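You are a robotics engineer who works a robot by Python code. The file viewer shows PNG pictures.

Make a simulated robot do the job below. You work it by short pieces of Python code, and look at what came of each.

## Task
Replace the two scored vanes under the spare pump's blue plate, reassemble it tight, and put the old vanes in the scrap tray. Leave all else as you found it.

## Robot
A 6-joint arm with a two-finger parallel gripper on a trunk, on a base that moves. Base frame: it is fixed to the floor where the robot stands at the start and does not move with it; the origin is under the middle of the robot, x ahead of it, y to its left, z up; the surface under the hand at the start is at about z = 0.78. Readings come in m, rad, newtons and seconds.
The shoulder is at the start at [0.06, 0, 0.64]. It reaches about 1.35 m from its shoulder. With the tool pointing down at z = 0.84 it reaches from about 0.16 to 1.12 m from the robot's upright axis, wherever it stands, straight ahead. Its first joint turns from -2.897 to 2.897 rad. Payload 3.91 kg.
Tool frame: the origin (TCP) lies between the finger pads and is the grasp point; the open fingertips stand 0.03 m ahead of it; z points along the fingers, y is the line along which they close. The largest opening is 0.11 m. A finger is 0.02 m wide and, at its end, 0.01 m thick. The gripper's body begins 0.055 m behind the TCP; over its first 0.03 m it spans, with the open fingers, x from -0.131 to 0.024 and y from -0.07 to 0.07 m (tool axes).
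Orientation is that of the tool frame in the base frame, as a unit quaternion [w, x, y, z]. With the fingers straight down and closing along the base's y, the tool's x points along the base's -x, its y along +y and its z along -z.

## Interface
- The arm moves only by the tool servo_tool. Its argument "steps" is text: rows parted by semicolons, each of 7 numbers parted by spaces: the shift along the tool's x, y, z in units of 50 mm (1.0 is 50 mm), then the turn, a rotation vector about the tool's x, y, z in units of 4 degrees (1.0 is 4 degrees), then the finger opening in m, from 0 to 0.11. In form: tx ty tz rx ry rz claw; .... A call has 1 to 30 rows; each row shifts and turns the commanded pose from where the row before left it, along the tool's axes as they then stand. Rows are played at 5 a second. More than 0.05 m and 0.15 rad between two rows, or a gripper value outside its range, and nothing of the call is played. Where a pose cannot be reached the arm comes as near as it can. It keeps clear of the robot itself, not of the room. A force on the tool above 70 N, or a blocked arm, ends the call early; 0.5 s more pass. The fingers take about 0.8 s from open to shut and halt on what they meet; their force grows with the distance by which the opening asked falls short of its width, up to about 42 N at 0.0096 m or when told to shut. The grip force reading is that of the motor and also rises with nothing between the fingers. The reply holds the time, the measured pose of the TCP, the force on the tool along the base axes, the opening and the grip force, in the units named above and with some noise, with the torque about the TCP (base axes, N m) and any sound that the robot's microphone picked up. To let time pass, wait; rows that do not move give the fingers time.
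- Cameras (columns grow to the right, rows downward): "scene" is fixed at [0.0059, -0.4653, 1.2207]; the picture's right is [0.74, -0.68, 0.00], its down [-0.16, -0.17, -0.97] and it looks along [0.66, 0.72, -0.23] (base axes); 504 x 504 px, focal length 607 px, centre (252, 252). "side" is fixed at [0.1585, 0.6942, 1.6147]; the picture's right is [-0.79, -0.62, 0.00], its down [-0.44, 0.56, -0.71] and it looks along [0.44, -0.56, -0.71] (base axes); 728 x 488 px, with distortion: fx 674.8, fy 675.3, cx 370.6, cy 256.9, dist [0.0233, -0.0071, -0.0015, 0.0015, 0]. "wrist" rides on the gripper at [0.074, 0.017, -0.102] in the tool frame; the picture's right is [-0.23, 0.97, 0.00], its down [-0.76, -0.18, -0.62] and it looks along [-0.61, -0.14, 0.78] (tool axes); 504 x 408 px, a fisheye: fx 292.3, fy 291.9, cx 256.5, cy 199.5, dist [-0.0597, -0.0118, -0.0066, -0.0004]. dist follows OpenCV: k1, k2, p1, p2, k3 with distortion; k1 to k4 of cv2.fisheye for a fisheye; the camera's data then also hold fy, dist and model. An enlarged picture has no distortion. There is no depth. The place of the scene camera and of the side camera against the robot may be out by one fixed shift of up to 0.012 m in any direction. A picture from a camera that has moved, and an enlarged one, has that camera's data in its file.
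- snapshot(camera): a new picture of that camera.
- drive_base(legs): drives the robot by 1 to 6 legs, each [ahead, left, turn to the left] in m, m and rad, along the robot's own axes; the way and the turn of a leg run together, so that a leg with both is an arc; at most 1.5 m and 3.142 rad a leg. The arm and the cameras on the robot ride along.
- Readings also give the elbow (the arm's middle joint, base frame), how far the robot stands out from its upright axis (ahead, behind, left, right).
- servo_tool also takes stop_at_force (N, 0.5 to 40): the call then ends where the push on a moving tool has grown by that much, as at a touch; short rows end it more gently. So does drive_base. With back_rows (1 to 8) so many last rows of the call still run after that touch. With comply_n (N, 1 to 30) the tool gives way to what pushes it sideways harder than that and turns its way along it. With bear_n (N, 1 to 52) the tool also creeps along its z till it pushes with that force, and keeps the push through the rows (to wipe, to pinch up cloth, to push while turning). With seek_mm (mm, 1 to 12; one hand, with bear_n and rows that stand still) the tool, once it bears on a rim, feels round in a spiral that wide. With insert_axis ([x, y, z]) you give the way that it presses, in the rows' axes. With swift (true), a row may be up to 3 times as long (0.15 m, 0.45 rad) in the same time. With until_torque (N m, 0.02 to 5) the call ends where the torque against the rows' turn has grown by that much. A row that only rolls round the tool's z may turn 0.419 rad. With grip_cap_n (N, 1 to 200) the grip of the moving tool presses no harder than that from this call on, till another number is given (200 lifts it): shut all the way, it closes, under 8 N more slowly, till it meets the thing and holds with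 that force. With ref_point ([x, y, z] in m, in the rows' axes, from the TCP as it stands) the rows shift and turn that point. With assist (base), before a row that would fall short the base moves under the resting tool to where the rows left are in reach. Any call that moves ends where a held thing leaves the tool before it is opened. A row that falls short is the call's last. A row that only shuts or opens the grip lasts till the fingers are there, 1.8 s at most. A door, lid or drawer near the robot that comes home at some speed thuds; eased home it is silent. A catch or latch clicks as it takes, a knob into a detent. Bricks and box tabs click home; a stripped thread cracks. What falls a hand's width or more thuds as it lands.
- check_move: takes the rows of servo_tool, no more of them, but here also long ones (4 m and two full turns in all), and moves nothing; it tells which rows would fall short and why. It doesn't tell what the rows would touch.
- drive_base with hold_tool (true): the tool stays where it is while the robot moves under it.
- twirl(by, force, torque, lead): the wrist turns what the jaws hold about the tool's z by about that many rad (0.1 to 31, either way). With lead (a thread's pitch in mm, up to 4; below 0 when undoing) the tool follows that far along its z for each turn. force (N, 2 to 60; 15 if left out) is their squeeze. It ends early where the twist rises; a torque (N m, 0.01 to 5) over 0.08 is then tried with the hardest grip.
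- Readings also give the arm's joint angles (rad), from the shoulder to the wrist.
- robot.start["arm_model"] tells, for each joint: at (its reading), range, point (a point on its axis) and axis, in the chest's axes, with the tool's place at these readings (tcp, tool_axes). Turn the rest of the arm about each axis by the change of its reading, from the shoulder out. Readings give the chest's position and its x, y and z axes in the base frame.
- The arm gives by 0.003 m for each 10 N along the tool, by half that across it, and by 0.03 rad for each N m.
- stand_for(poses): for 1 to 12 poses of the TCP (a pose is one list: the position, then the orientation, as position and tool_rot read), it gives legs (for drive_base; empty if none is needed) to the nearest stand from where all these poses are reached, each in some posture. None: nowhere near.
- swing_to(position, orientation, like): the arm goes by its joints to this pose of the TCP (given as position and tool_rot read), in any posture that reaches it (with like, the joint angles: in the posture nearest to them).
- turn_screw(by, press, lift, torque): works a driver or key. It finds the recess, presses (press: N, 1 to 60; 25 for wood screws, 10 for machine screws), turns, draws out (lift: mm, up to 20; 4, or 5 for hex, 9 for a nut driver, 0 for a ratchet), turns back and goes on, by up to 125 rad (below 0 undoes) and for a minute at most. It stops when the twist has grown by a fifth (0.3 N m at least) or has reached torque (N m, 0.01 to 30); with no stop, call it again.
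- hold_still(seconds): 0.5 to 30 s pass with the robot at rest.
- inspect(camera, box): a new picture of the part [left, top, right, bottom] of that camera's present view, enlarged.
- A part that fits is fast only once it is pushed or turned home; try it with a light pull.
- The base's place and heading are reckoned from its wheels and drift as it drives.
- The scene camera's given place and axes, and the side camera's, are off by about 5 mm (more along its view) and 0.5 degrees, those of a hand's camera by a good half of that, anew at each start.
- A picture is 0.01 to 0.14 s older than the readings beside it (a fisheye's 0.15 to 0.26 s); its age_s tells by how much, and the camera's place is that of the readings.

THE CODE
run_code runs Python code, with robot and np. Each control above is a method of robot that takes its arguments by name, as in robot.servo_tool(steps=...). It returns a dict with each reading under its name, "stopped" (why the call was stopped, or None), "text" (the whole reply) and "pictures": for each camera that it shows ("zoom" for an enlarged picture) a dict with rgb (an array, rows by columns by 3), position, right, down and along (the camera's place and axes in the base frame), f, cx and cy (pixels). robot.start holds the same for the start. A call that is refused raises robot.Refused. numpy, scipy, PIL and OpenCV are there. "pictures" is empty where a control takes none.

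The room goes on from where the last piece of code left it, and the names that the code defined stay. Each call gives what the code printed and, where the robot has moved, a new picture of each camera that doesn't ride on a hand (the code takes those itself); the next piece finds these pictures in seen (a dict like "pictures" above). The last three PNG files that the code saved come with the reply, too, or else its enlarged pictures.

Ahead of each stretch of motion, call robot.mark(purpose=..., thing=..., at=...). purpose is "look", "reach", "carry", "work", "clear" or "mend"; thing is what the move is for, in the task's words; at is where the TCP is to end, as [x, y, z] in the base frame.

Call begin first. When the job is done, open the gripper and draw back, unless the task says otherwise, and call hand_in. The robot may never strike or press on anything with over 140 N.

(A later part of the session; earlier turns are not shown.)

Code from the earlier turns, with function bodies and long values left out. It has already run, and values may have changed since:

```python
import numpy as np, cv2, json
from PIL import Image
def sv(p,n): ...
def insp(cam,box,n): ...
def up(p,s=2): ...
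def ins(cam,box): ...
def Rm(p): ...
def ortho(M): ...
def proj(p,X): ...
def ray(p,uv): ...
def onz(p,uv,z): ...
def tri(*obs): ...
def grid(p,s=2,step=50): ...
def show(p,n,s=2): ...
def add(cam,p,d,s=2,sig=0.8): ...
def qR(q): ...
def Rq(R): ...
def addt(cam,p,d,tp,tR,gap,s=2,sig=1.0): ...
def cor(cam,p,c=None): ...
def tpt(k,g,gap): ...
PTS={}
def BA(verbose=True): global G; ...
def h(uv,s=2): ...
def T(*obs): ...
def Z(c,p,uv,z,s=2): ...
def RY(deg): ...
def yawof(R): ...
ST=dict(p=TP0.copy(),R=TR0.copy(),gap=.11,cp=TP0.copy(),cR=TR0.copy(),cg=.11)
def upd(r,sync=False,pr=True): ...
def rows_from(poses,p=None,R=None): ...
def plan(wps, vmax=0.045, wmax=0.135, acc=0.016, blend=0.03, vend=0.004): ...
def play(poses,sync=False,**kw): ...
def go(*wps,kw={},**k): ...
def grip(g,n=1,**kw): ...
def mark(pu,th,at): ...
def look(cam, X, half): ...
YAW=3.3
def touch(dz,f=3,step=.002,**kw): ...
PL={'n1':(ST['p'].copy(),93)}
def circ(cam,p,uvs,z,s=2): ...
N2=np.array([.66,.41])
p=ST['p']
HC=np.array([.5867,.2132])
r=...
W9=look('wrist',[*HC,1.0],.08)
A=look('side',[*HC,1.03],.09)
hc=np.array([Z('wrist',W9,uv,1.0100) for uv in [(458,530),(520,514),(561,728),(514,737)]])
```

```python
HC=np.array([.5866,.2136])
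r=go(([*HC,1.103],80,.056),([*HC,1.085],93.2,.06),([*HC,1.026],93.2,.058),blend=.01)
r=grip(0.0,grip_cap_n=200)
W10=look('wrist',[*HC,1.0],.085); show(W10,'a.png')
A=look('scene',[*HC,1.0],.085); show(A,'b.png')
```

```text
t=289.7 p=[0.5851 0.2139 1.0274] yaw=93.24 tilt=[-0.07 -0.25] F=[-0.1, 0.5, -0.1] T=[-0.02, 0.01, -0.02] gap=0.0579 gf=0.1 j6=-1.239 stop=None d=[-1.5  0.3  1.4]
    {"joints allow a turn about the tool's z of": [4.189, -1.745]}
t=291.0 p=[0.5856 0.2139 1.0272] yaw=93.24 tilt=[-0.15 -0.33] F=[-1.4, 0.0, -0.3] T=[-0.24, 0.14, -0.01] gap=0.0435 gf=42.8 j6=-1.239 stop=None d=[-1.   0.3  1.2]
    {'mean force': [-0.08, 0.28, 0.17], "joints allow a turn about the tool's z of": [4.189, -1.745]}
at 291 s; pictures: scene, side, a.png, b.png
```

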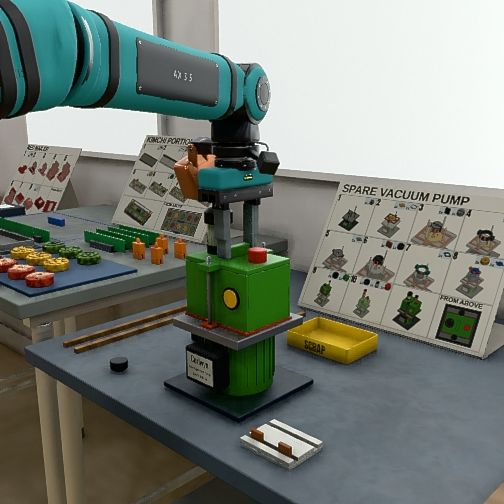

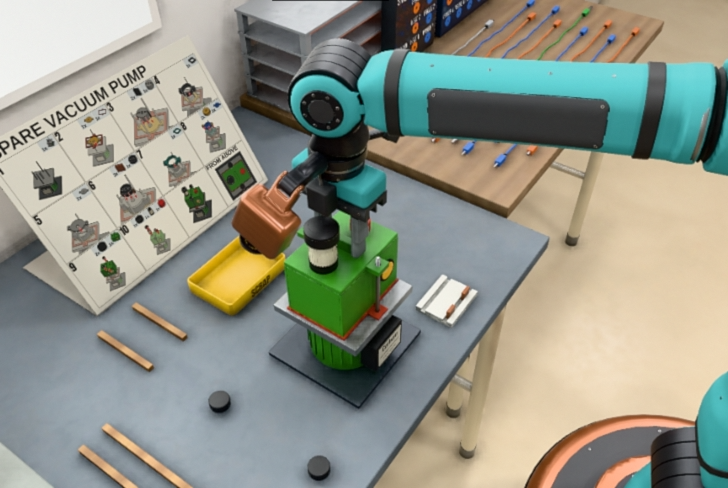

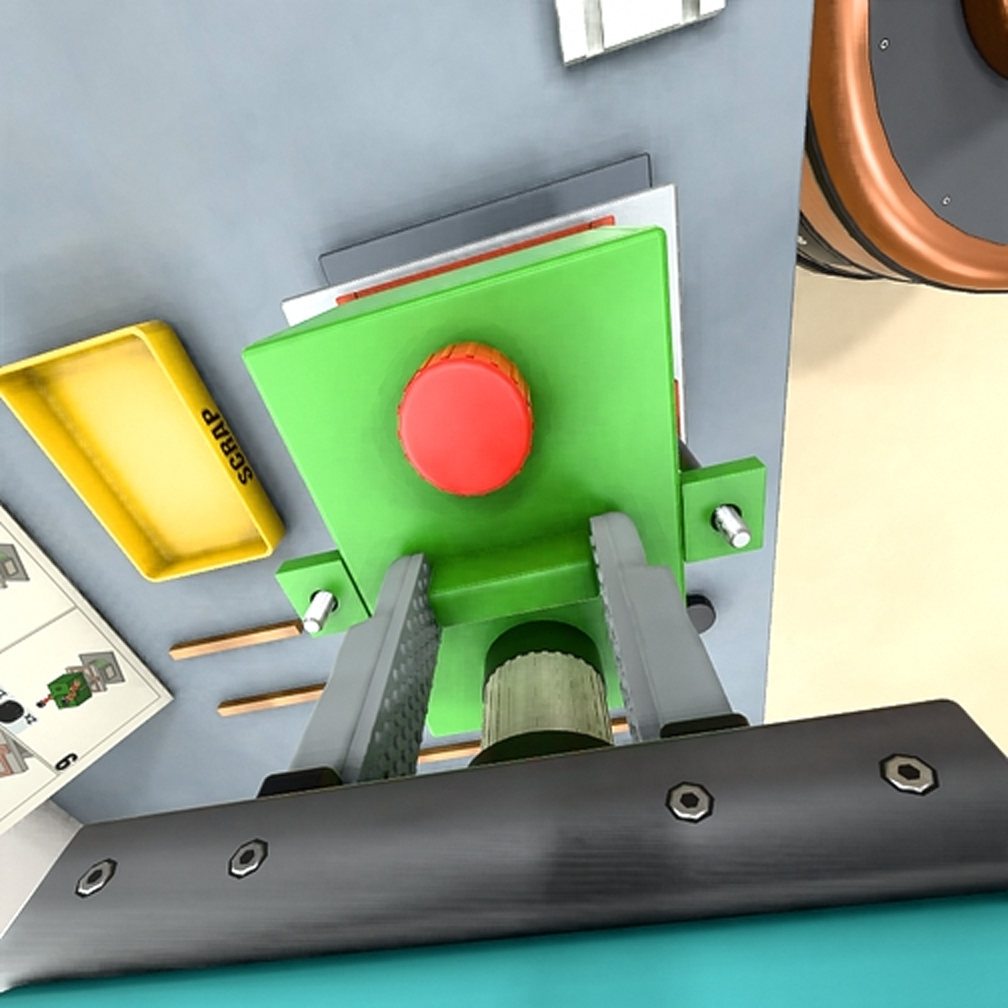

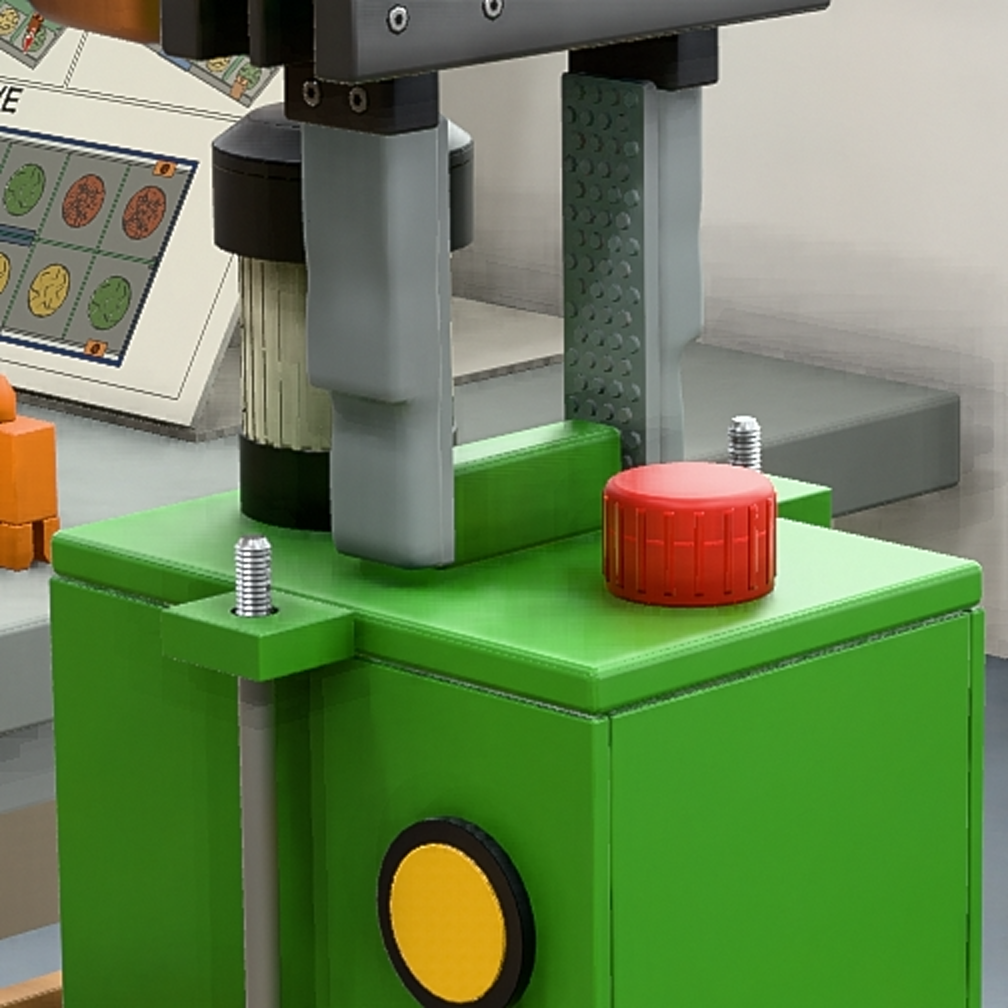

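```python
COV0=dict(cp=ST['cp'].copy(),p=ST['p'].copy(),R=ST['cR'].copy())
WREF=robot.snapshot(camera='wrist')['pictures']['wrist']
CB=np.array([.846,.398])
mark('carry','green cover',[*CB,.915])
r=go(([*HC,1.046],),vmax=.005,kw=dict(stop_at_force=20))
assert not r['stopped']
r=go(([*HC,1.155],),vmax=.022,acc=.008)
W11=look('wrist',[*HC,1.128],.085); show(W11,'a.png')
A=look('scene',[*HC,.97],.10); show(A,'b.png')
```

```text
t=292.9 p=[0.5867 0.2118 1.0478] yaw=93.24 tilt=[ 0.17 -0.16] F=[-0.3, 0.2, -6.9] T=[-0.03, 0.03, -0.02] gap=0.0435 gf=41.8 j6=-1.243 stop=None d=[ 0.1 -1.8  1.8]
    {"joints allow a turn about the tool's z of": [4.189, -1.745]}
t=294.8 p=[0.5867 0.2132 1.1553] yaw=93.24 tilt=[ 0.17 -0.16] F=[0.0, -1.1, -7.0] T=[0.0, 0.02, 0.0] gap=0.0435 gf=42.1 j6=-1.243 stop=None d=[ 0.1 -0.4  0.3]
    {"joints allow a turn about the tool's z of": [4.189, -1.745]}
at 295 s; pictures: scene, side, a.png, b.png
```

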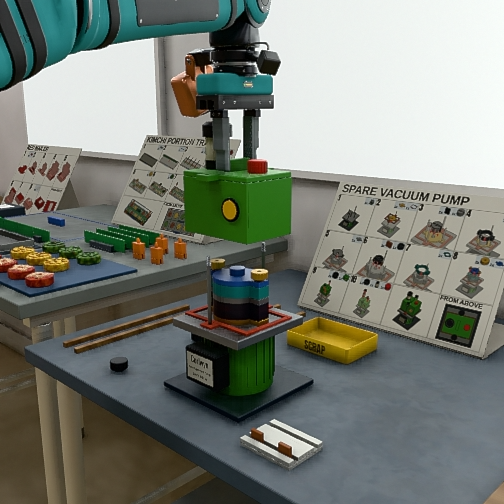

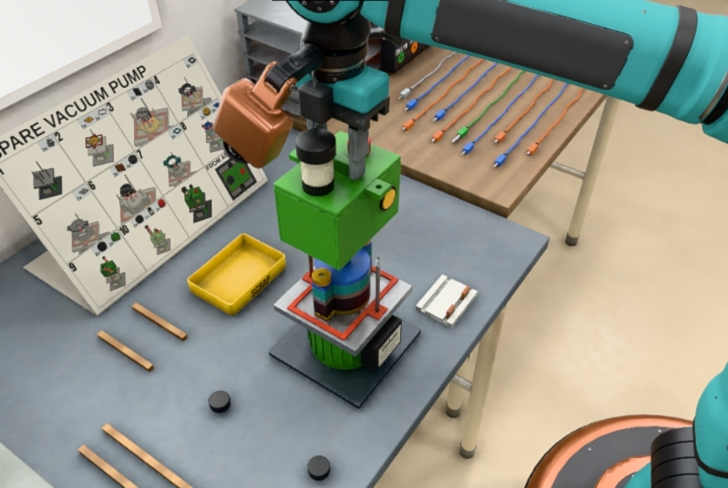

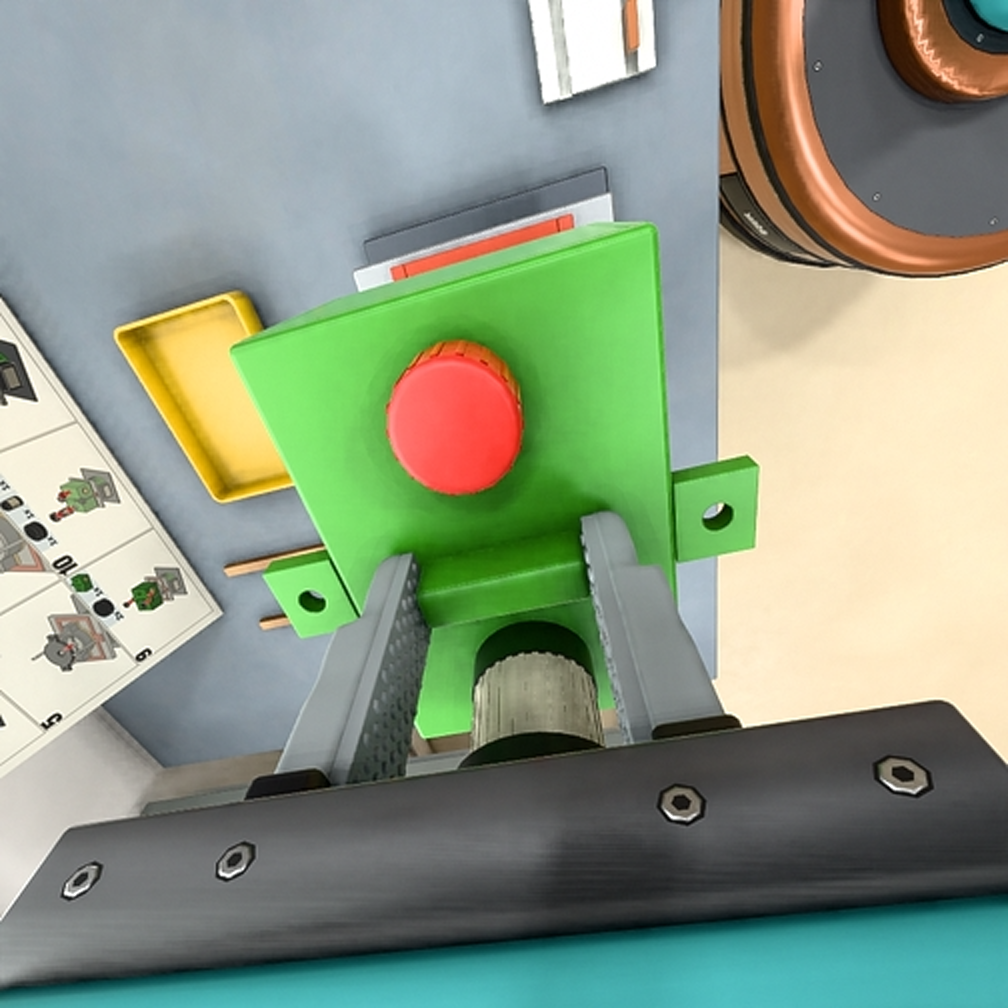

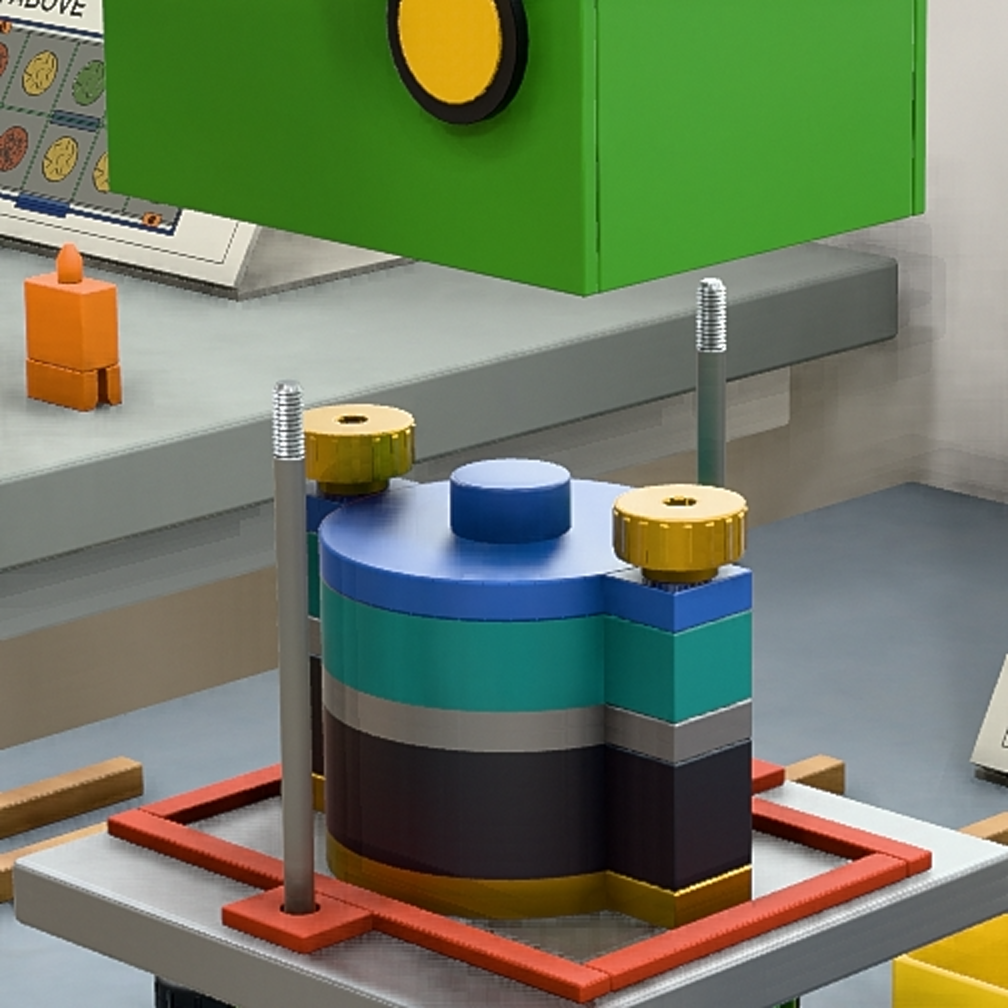

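```python
r=go(([.70,.33,1.15],93.2),([*CB,1.04],93.2),([*CB,.928],93.2),vmax=.035,acc=.01,blend=.06)
r=touch(-.02,f=5)
print(r['elbow'])
A=look('side',[*CB,.83],.16); show(A,'a.png')
B=look('wrist',[*CB,.86],.12); show(B,'b.png')
```

```text
t=298.9 p=[0.8464 0.3955 0.93  ] yaw=93.24 tilt=[ 0.17 -0.16] F=[-0.4, 0.3, -6.7] T=[0.0, -0.02, 0.01] gap=0.0435 gf=42.1 j6=-1.159 stop=None d=[ 0.4 -2.5  2. ]
    {"joints allow a turn about the tool's z of": [4.014, -1.745]}
t=301.5 p=[0.8467 0.3957 0.9148] yaw=93.24 tilt=[ 0.   -0.16] F=[-0.7, 0.4, -4.9] T=[0.0, 0.0, -0.02] gap=0.0435 gf=42.1 j6=-1.159 stop=stopped in row 10: the force on the tool changed by as much as was asked; the commanded pose now lies on the row's line, as far along as the tool got d=[0. 0. 0.]
    {"joints allow a turn about the tool's z of": [4.014, -1.745], 'stopped in row 10': "the force on the tool changed by as much as was asked; the commanded pose now lies on the row's line, as far along as the tool got"}
[0.349, 0.1466, 1.1384]
at 301 s; pictures: scene, side, a.png, b.png
```

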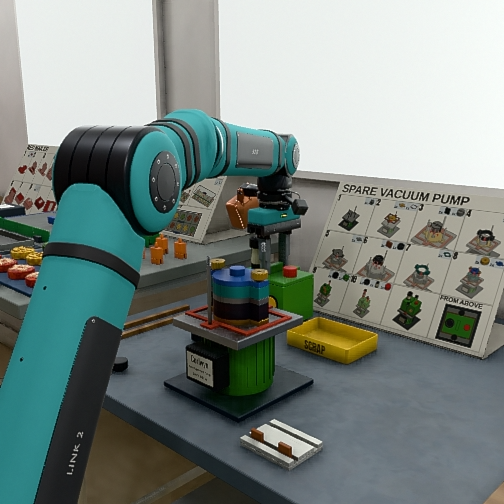

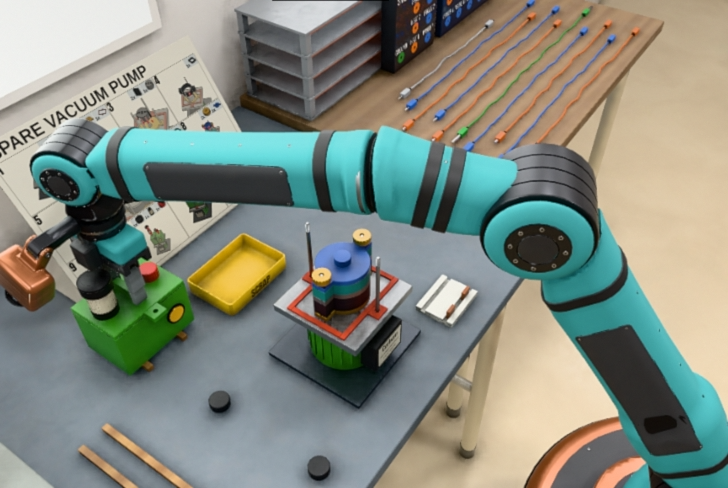

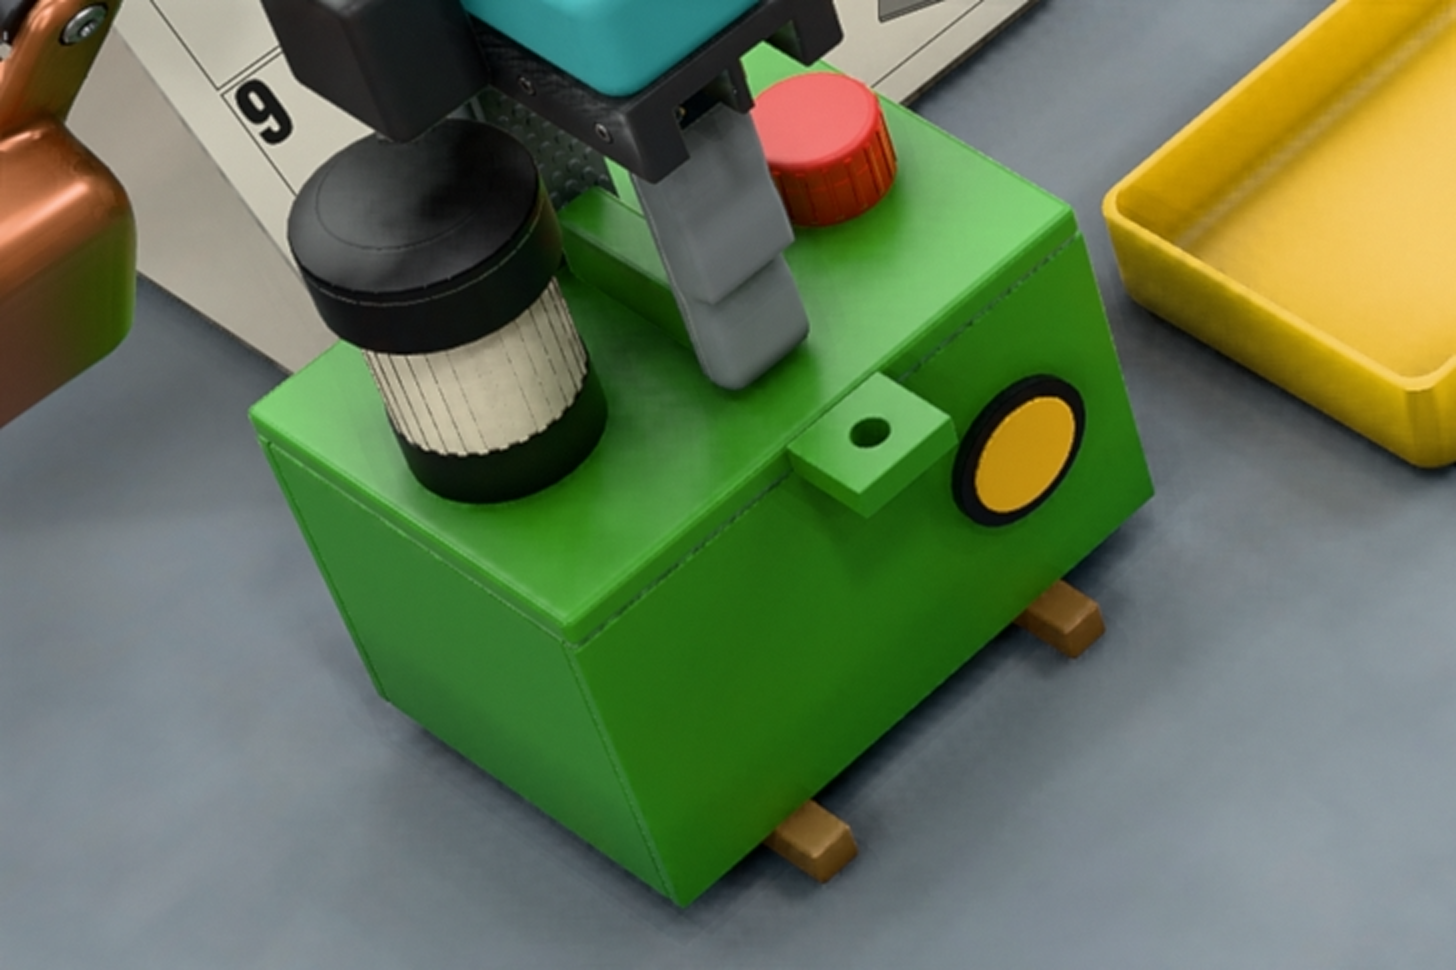

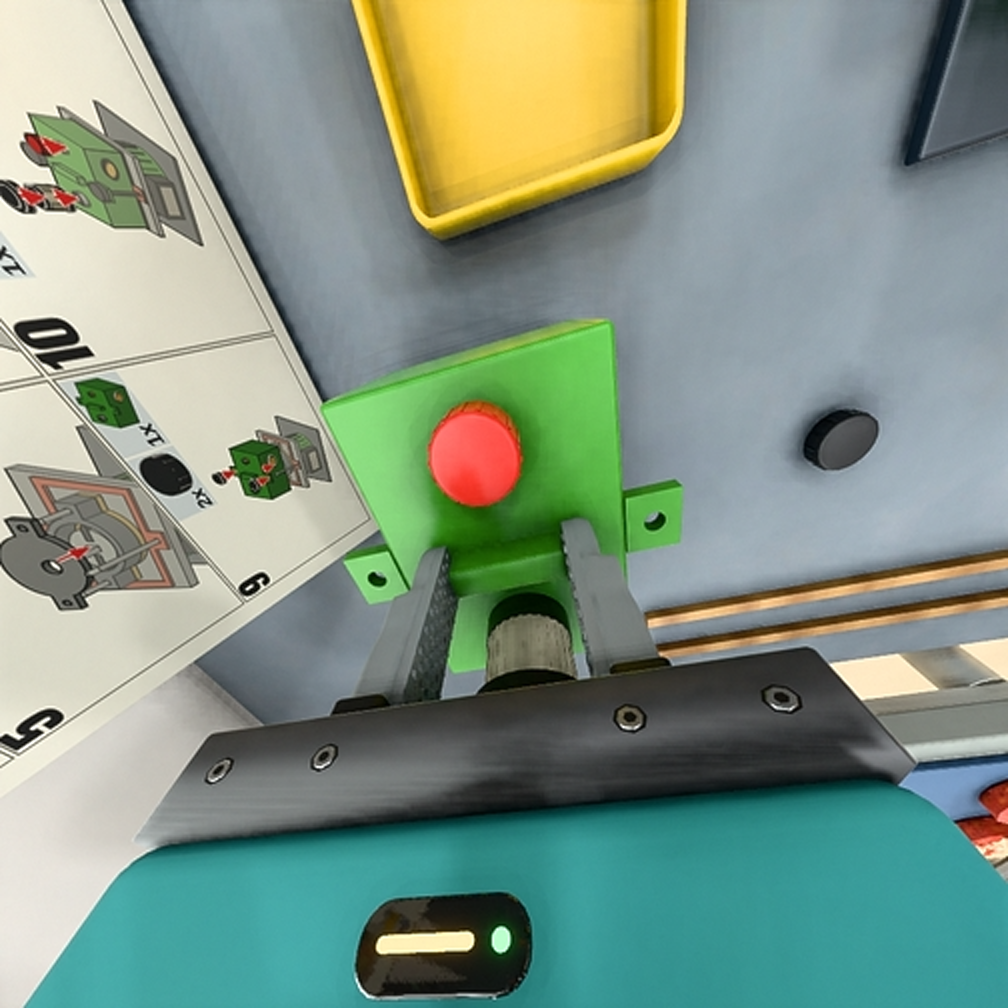

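```python
PC=np.array([.5866,.2136])
S5=look('scene',[*PC,.965],.07); show(S5,'a.png')
D5=look('side',[*PC,.965],.10); show(D5,'b.png')
```

```text
at 301 s; pictures: a.png, b.png
```

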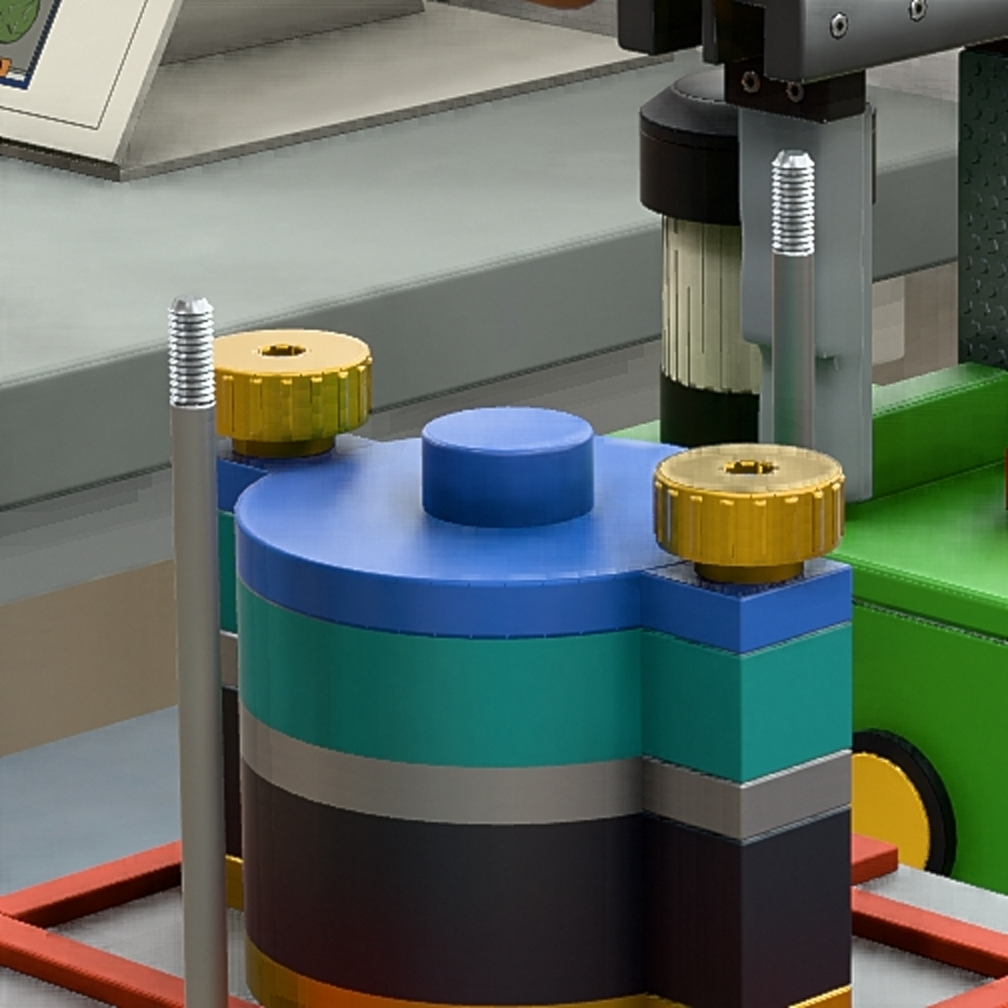

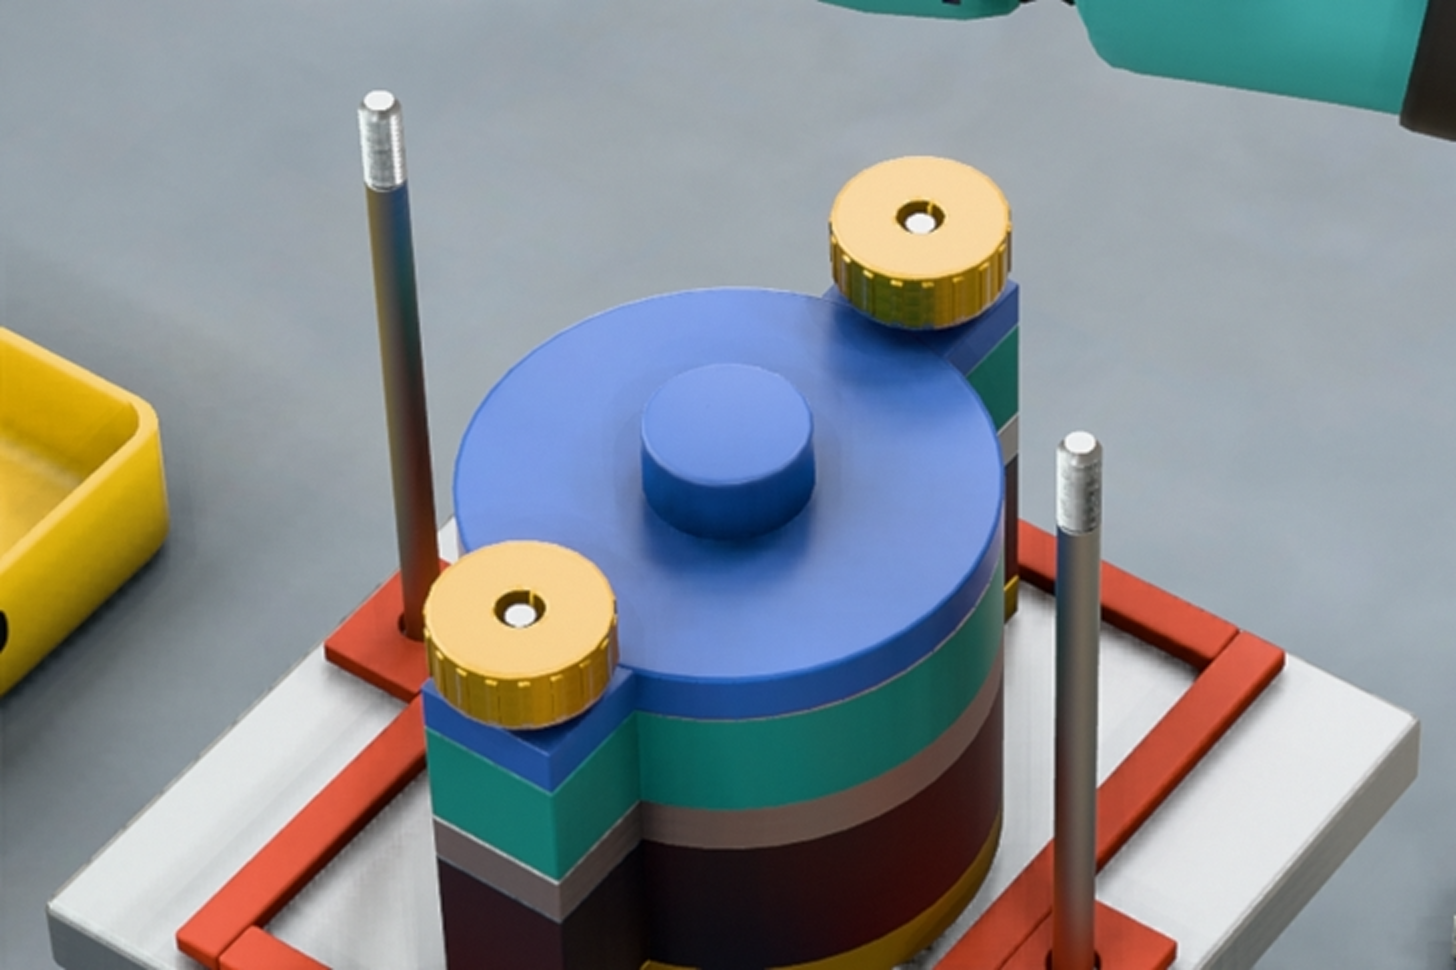

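```python
add('scene',S5,dict(sF=(191,298),sB=(793,152),bL=(283,351),bR=(750,467),knob=(507,428)),sig=.8)
add('side',D5,dict(sF=(1079,441),sB=(379,99),bL=(520,608),bR=(920,215),knob=(727,423)),sig=.8)
add('wrist',W9,dict(sF=(433,295),sB=(569,856),fFR=(187,264),fFL=(742,100),pFL=(719,48),pFR=(219,205),hFL=(66,109),hBL=(159,342)),sig=2)
add('wrist',W10,dict(sF=(739,539),sB=(311,628),fFR=(675,185),fBR=(283,301),pFR=(649,155),pBR=(320,257),hBL=(565,65),b1f=(170,654),b2f=(218,709)),sig=2)
BA()
for k in ['sF','sB','bL','bR','knob','nF','nB','fFL','fFR','fBL','fBR','hFL','hFR','hBL','hBR']: print(k,PTS[k])
def zat(cam,p,uv,xy,s=2):
    o,d=ray(cor(cam,p),h(uv,s)); t=np.dot(np.array(xy)-o[:2],d[:2])/np.dot(d[:2],d[:2]); return round(float(o[2]+t*d[2]),4)
c=np.array(PTS['bR'][:2])+np.array([-.010,-.0105])
print('layers',[zat('scene',S5,uv,c) for uv in[(742,596),(743,655),(744,782),(745,842)]])
print('brass',circ('side',D5,[(832,215),(1011,215),(920,156),(920,279)],PTS['bR'][2]),'knob',circ('side',D5,[(641,425),(813,420),(727,364),(727,484)],PTS['knob'][2]))
print('plate',circ('side',D5,[(453,490),(1001,480),(730,288),(720,677),(900,628),(560,320)],.963))
```

```text
rms 0.8634280318347377 G [ 0.0235 -0.0641  0.0253  0.0461  0.0094  0.0299]
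scene [-6.36    1.6325  3.3969] [ 0.3613  0.1981 -0.2502]
side [-5.0524 -1.106  -7.1054] [-0.0351 -0.2309 -0.0338]
wrist [ 1.8717 -3.6308  4.6742] [-0.3777  0.4588  0.253 ]
  out wrist cFL [-1.9636  0.619 ]
  out wrist cFR [ 2.135  -2.1862]
  out wrist cBR [ 1.2074 -2.8976]
  out side Lp [ 0.8344 -4.6431]
  out wrist Rm [ 1.7205 -4.8599]
sF [0.5289 0.21   1.0055]
sB [0.6445 0.2169 1.0058]
bL [0.584  0.2592 0.979 ]
bR [0.5895 0.1673 0.9794]
knob [0.5866 0.2134 0.9762]
nF [0.5287 0.2101 1.0113]
nB [0.6449 0.2171 1.0116]
fFL [0.5111 0.2807 0.8965]
fFR [0.52   0.138  0.8967]
fBL [0.6536 0.2883 0.8956]
fBR [0.6618 0.1465 0.8968]
hFL [0.4755 0.0838 0.7894]
hFR [ 0.4806 -0.0018  0.7896]
hBL [0.5425 0.0877 0.7897]
hBR [0.5471 0.0024 0.79  ]
layers [0.9656, 0.9575, 0.9398, 0.9314]
brass (array([0.5892, 0.1673]), np.float64(0.0126), array([-0.03, -0.03,  0.03,  0.02])) knob (array([0.5866, 0.2134]), np.float64(0.0117), array([ 0.06,  0.06, -0.07, -0.06]))
plate (array([0.5892, 0.2113]), np.float64(0.0381), array([-0.55,  0.12, -0.77,  0.14,  0.  ,  1.04]))
at 301 s; pictures: none, as the robot has not moved
```

```python
PL['cov']=(ST['p'].copy(),93.2)
mark('clear','green cover',[*CB,1.0])
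r=grip(.058)
BL=PTS['bL'][:2].copy(); BR=PTS['bR'][:2].copy()
mark('reach','left brass nut on the blue plate',[*BL,.9995])
r=go(([*CB,1.03],93.2),([.68,.33,1.07],40,.045),([*BL,1.06],YAW,.036),([*BL,1.022],YAW,.036),blend=.035)
W12=look('wrist',[*BL,.975],.06); show(W12,'a.png')
```

```text
t=302.2 p=[0.847  0.3957 0.9147] yaw=93.08 tilt=[-0.16 -0.17] F=[-0.3, -0.8, -0.2] T=[-0.01, 0.02, 0.01] gap=0.0576 gf=0.1 j6=-1.159 stop=None d=[ 0.3  0.  -0.1]
    {'mean force': [-0.06, 0.1, -1.7], "joints allow a turn about the tool's z of": [4.014, -1.745]}
t=306.5 p=[0.5836 0.2596 1.0222] yaw=3.32 tilt=[-0.12  0.23] F=[-0.3, 0.6, 0.3] T=[-0.02, 0.01, 0.03] gap=0.0362 gf=0.0 j6=0.4 stop=None d=[-0.4  0.4  0.2]
    {"joints allow a turn about the tool's z of": [2.618, -3.316]}
at 307 s; pictures: scene, side, a.png
```

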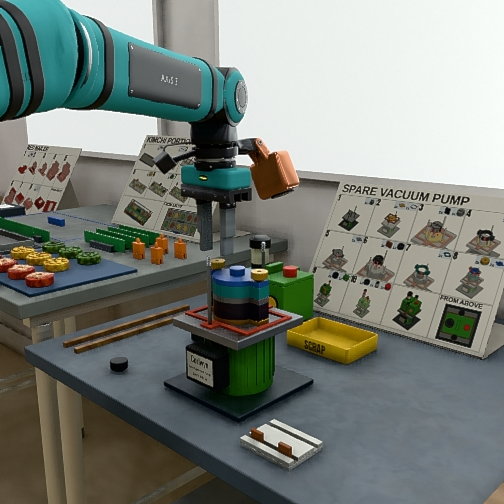

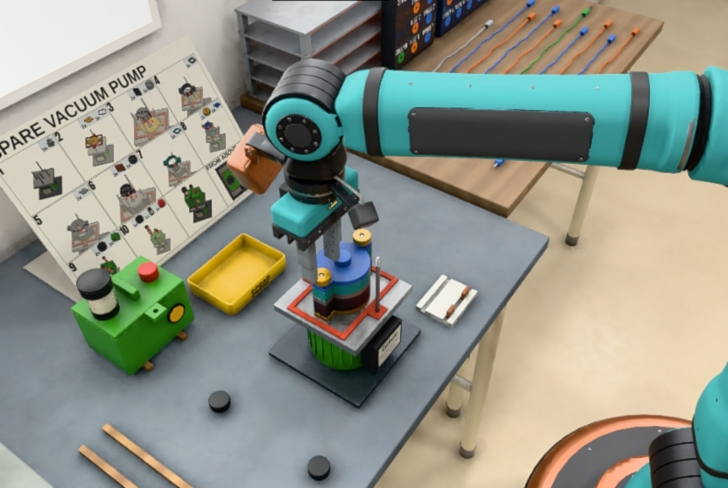

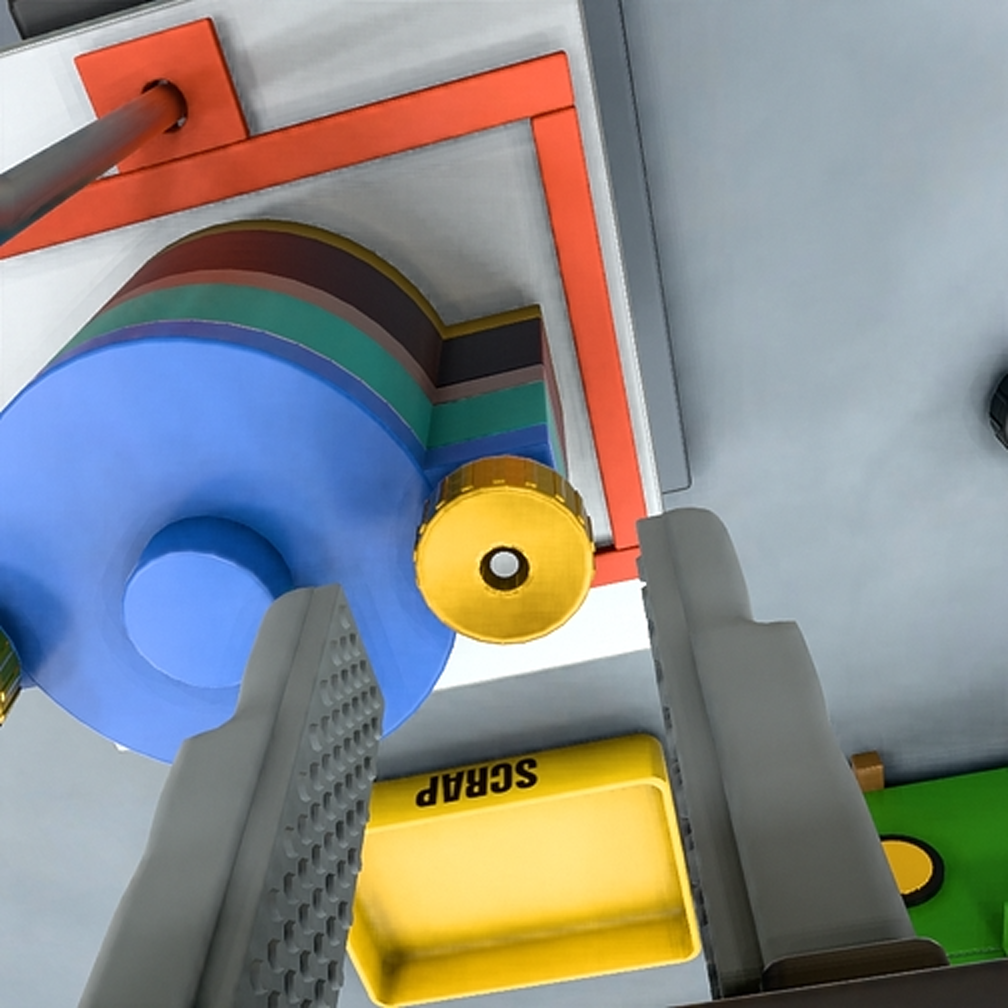

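```python
e=Z('wrist',W12,(504,569),.979); print(e,BL)
assert np.linalg.norm(e[:2]-BL)<.002
r=go(([*BL,.9992],YAW,.034))
r=grip(0.0,grip_cap_n=200)
assert np.linalg.norm(r['mean force'])<6
SB0=look('scene',[*BL,.975],.03)
mark('work','left brass nut on the blue plate',[*BL,1.009])
r=robot.twirl(by=-31,force=15,torque=1.0,lead=-1.0); upd(r,sync=True)
SB1=look('scene',[*BL,.975],.03)
Image.fromarray(np.hstack([SB0['rgb'],SB1['rgb']])).save('a.png')
```

```text
[0.583  0.2592 0.979 ] [0.584  0.2592]
t=307.8 p=[0.5843 0.2597 0.9993] yaw=3.32 tilt=[-0.23  0.11] F=[-0.1, -0.5, -0.5] T=[0.04, 0.01, 0.0] gap=0.0343 gf=0.1 j6=0.401 stop=None d=[0.3 0.5 0.1]
    {"joints allow a turn about the tool's z of": [2.618, -3.316]}
t=308.4 p=[0.5843 0.2595 1.0001] yaw=3.21 tilt=[-0.23 -0.01] F=[0.0, -2.3, 0.4] T=[0.01, -0.06, -0.01] gap=0.0236 gf=42.1 j6=0.401 stop=None d=[0.3 0.3 0.9]
    {'mean force': [0.42, -0.6, 0.09], "joints allow a turn about the tool's z of": [2.618, -3.316]}
t=370.0 p=[0.5833 0.2585 1.0032] yaw=173.23 tilt=[-0.12 -0.11] F=[-0.1, -0.2, 1.0] T=[0.02, 0.0, 0.01] gap=0.0384 gf=0.1 j6=-2.562 stop=None d=[0. 0. 0.]
    {'mean force': [-0.18, -0.1, 0.17], 'fingers rolled': -15.533, 'strokes': 6}
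at 370 s; pictures: scene, side, a.png
```

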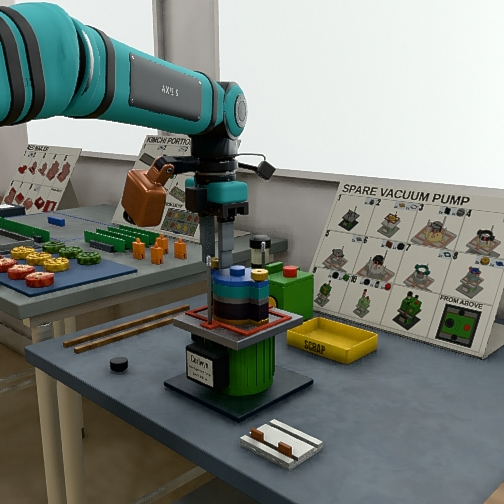

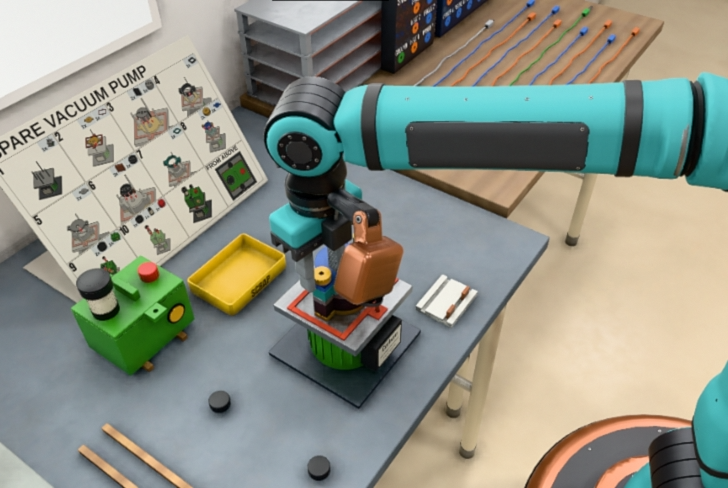

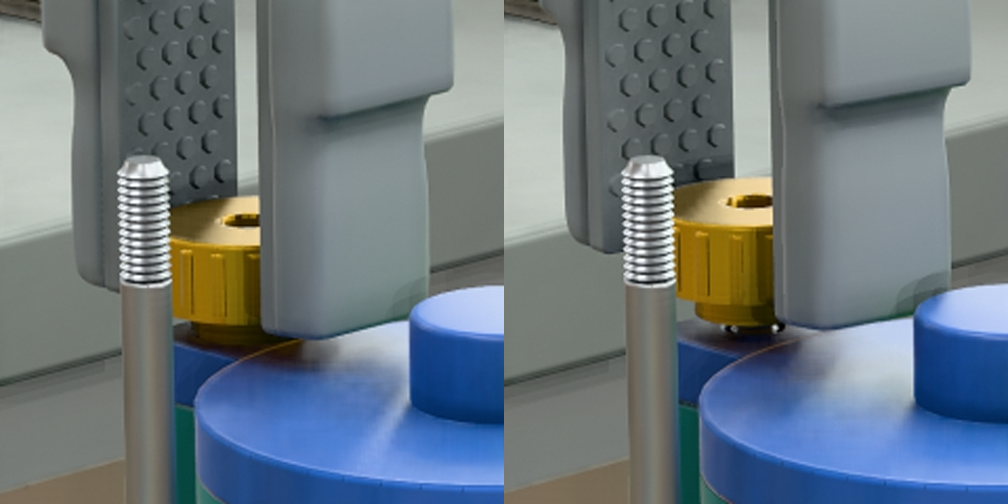

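```python
r=robot.twirl(by=-20,force=15,lead=-1.0); upd(r,sync=True)
SB1=look('scene',[*BL,.975],.03)
Image.fromarray(np.hstack([SB0['rgb'],SB1['rgb']])).save('a.png')
```

```text
t=438.9 p=[0.5836 0.2595 1.0122] yaw=173.35 tilt=[0.25 0.33] F=[-0.1, 0.0, -0.8] T=[-0.01, 0.01, 0.01] gap=0.0244 gf=12.0 j6=-2.567 stop=it has come off its thread and is still held d=[0. 0. 0.]
    {'fingers rolled': -15.708, 'strokes': 6}
at 439 s; pictures: scene, side, a.png
```

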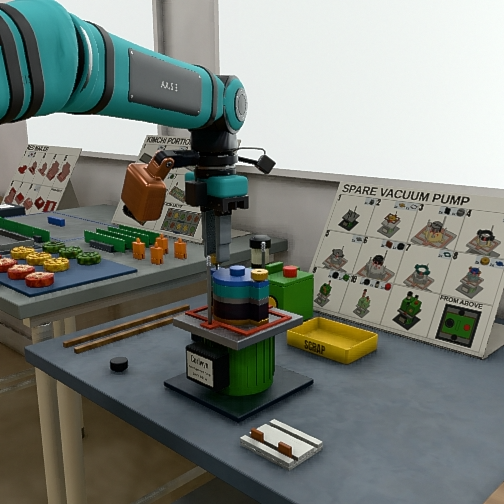

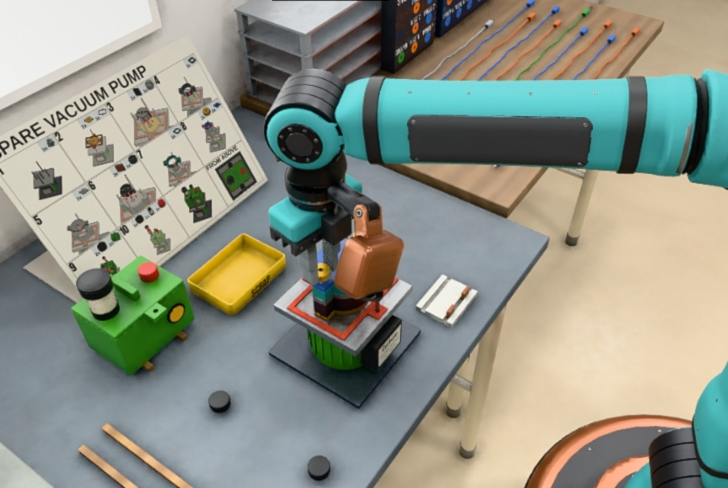

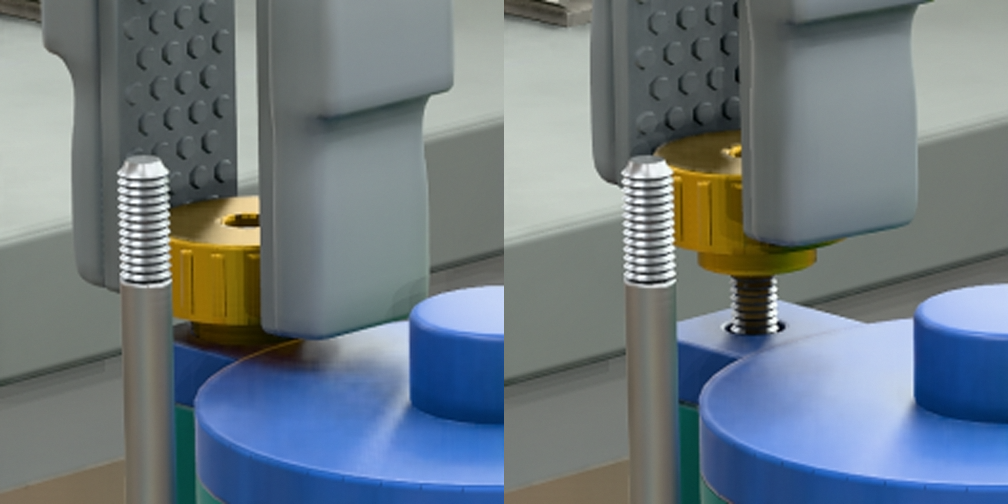

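```python
ST['cg']=0.0
B1=np.array([.60,.41])
mark('carry','left brass nut',[*B1,.816])
p=ST['p']
r=go(([p[0],p[1],1.045],173),([.597,.38,1.03],122),([*B1,.92],93),([*B1,.825],93),blend=.035,kw=dict(grip_cap_n=25))
r=touch(-.016)
PL['b1']=(ST['p'].copy(),93)
assert r['stopped']
mark('clear','left brass nut',[*B1,.86])
r=grip(.038)
mark('reach','right brass nut on the blue plate',[*BR,.9995])
r=go(([*B1,.92],93),([.595,.37,1.06],55),([*BR,1.065],YAW,.036),([*BR,1.022],YAW,.036),blend=.035)
W13=look('wrist',[*BR,.975],.06); show(W13,'a.png')
```

```text
t=443.1 p=[0.6    0.4101 0.8256] yaw=93.32 tilt=[ 0. -0.] F=[0.4, 0.2, 0.1] T=[0.01, 0.02, -0.04] gap=0.0239 gf=24.2 j6=-0.977 stop=None d=[0.  0.1 0.6]
    {"joints allow a turn about the tool's z of": [3.84, -1.92]}
t=444.9 p=[0.6005 0.4103 0.817 ] yaw=93.32 tilt=[ 0. -0.] F=[0.7, -0.1, -0.5] T=[-0.02, 0.04, 0.01] gap=0.0239 gf=24.1 j6=-0.977 stop=stopped in row 7: the force on the tool changed by as much as was asked; the commanded pose now lies on the row's line, as far along as the tool got d=[0. 0. 0.]
    {"joints allow a turn about the tool's z of": [3.84, -1.92], 'stopped in row 7': "the force on the tool changed by as much as was asked; the commanded pose now lies on the row's line, as far along as the tool got"}
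t=445.4 p=[0.6002 0.4121 0.8178] yaw=93.32 tilt=[ 0. -0.] F=[-0.8, -0.3, 0.8] T=[0.01, 0.03, -0.01] gap=0.038 gf=0.0 j6=-0.976 stop=None d=[-0.3  1.8  0.8]
    {'mean force': [-0.06, -0.19, -0.03], "joints allow a turn about the tool's z of": [3.84, -1.92]}
t=450.1 p=[0.5877 0.1678 1.0218] yaw=2.86 tilt=[0. 0.] F=[-0.2, -0.3, -0.6] T=[0.0, -0.04, 0.01] gap=0.036 gf=0.2 j6=0.257 stop=None d=[-1.8  0.5 -0.2]
    {"joints allow a turn about the tool's z of": [2.618, -3.142]}
at 450 s; pictures: scene, side, a.png
```

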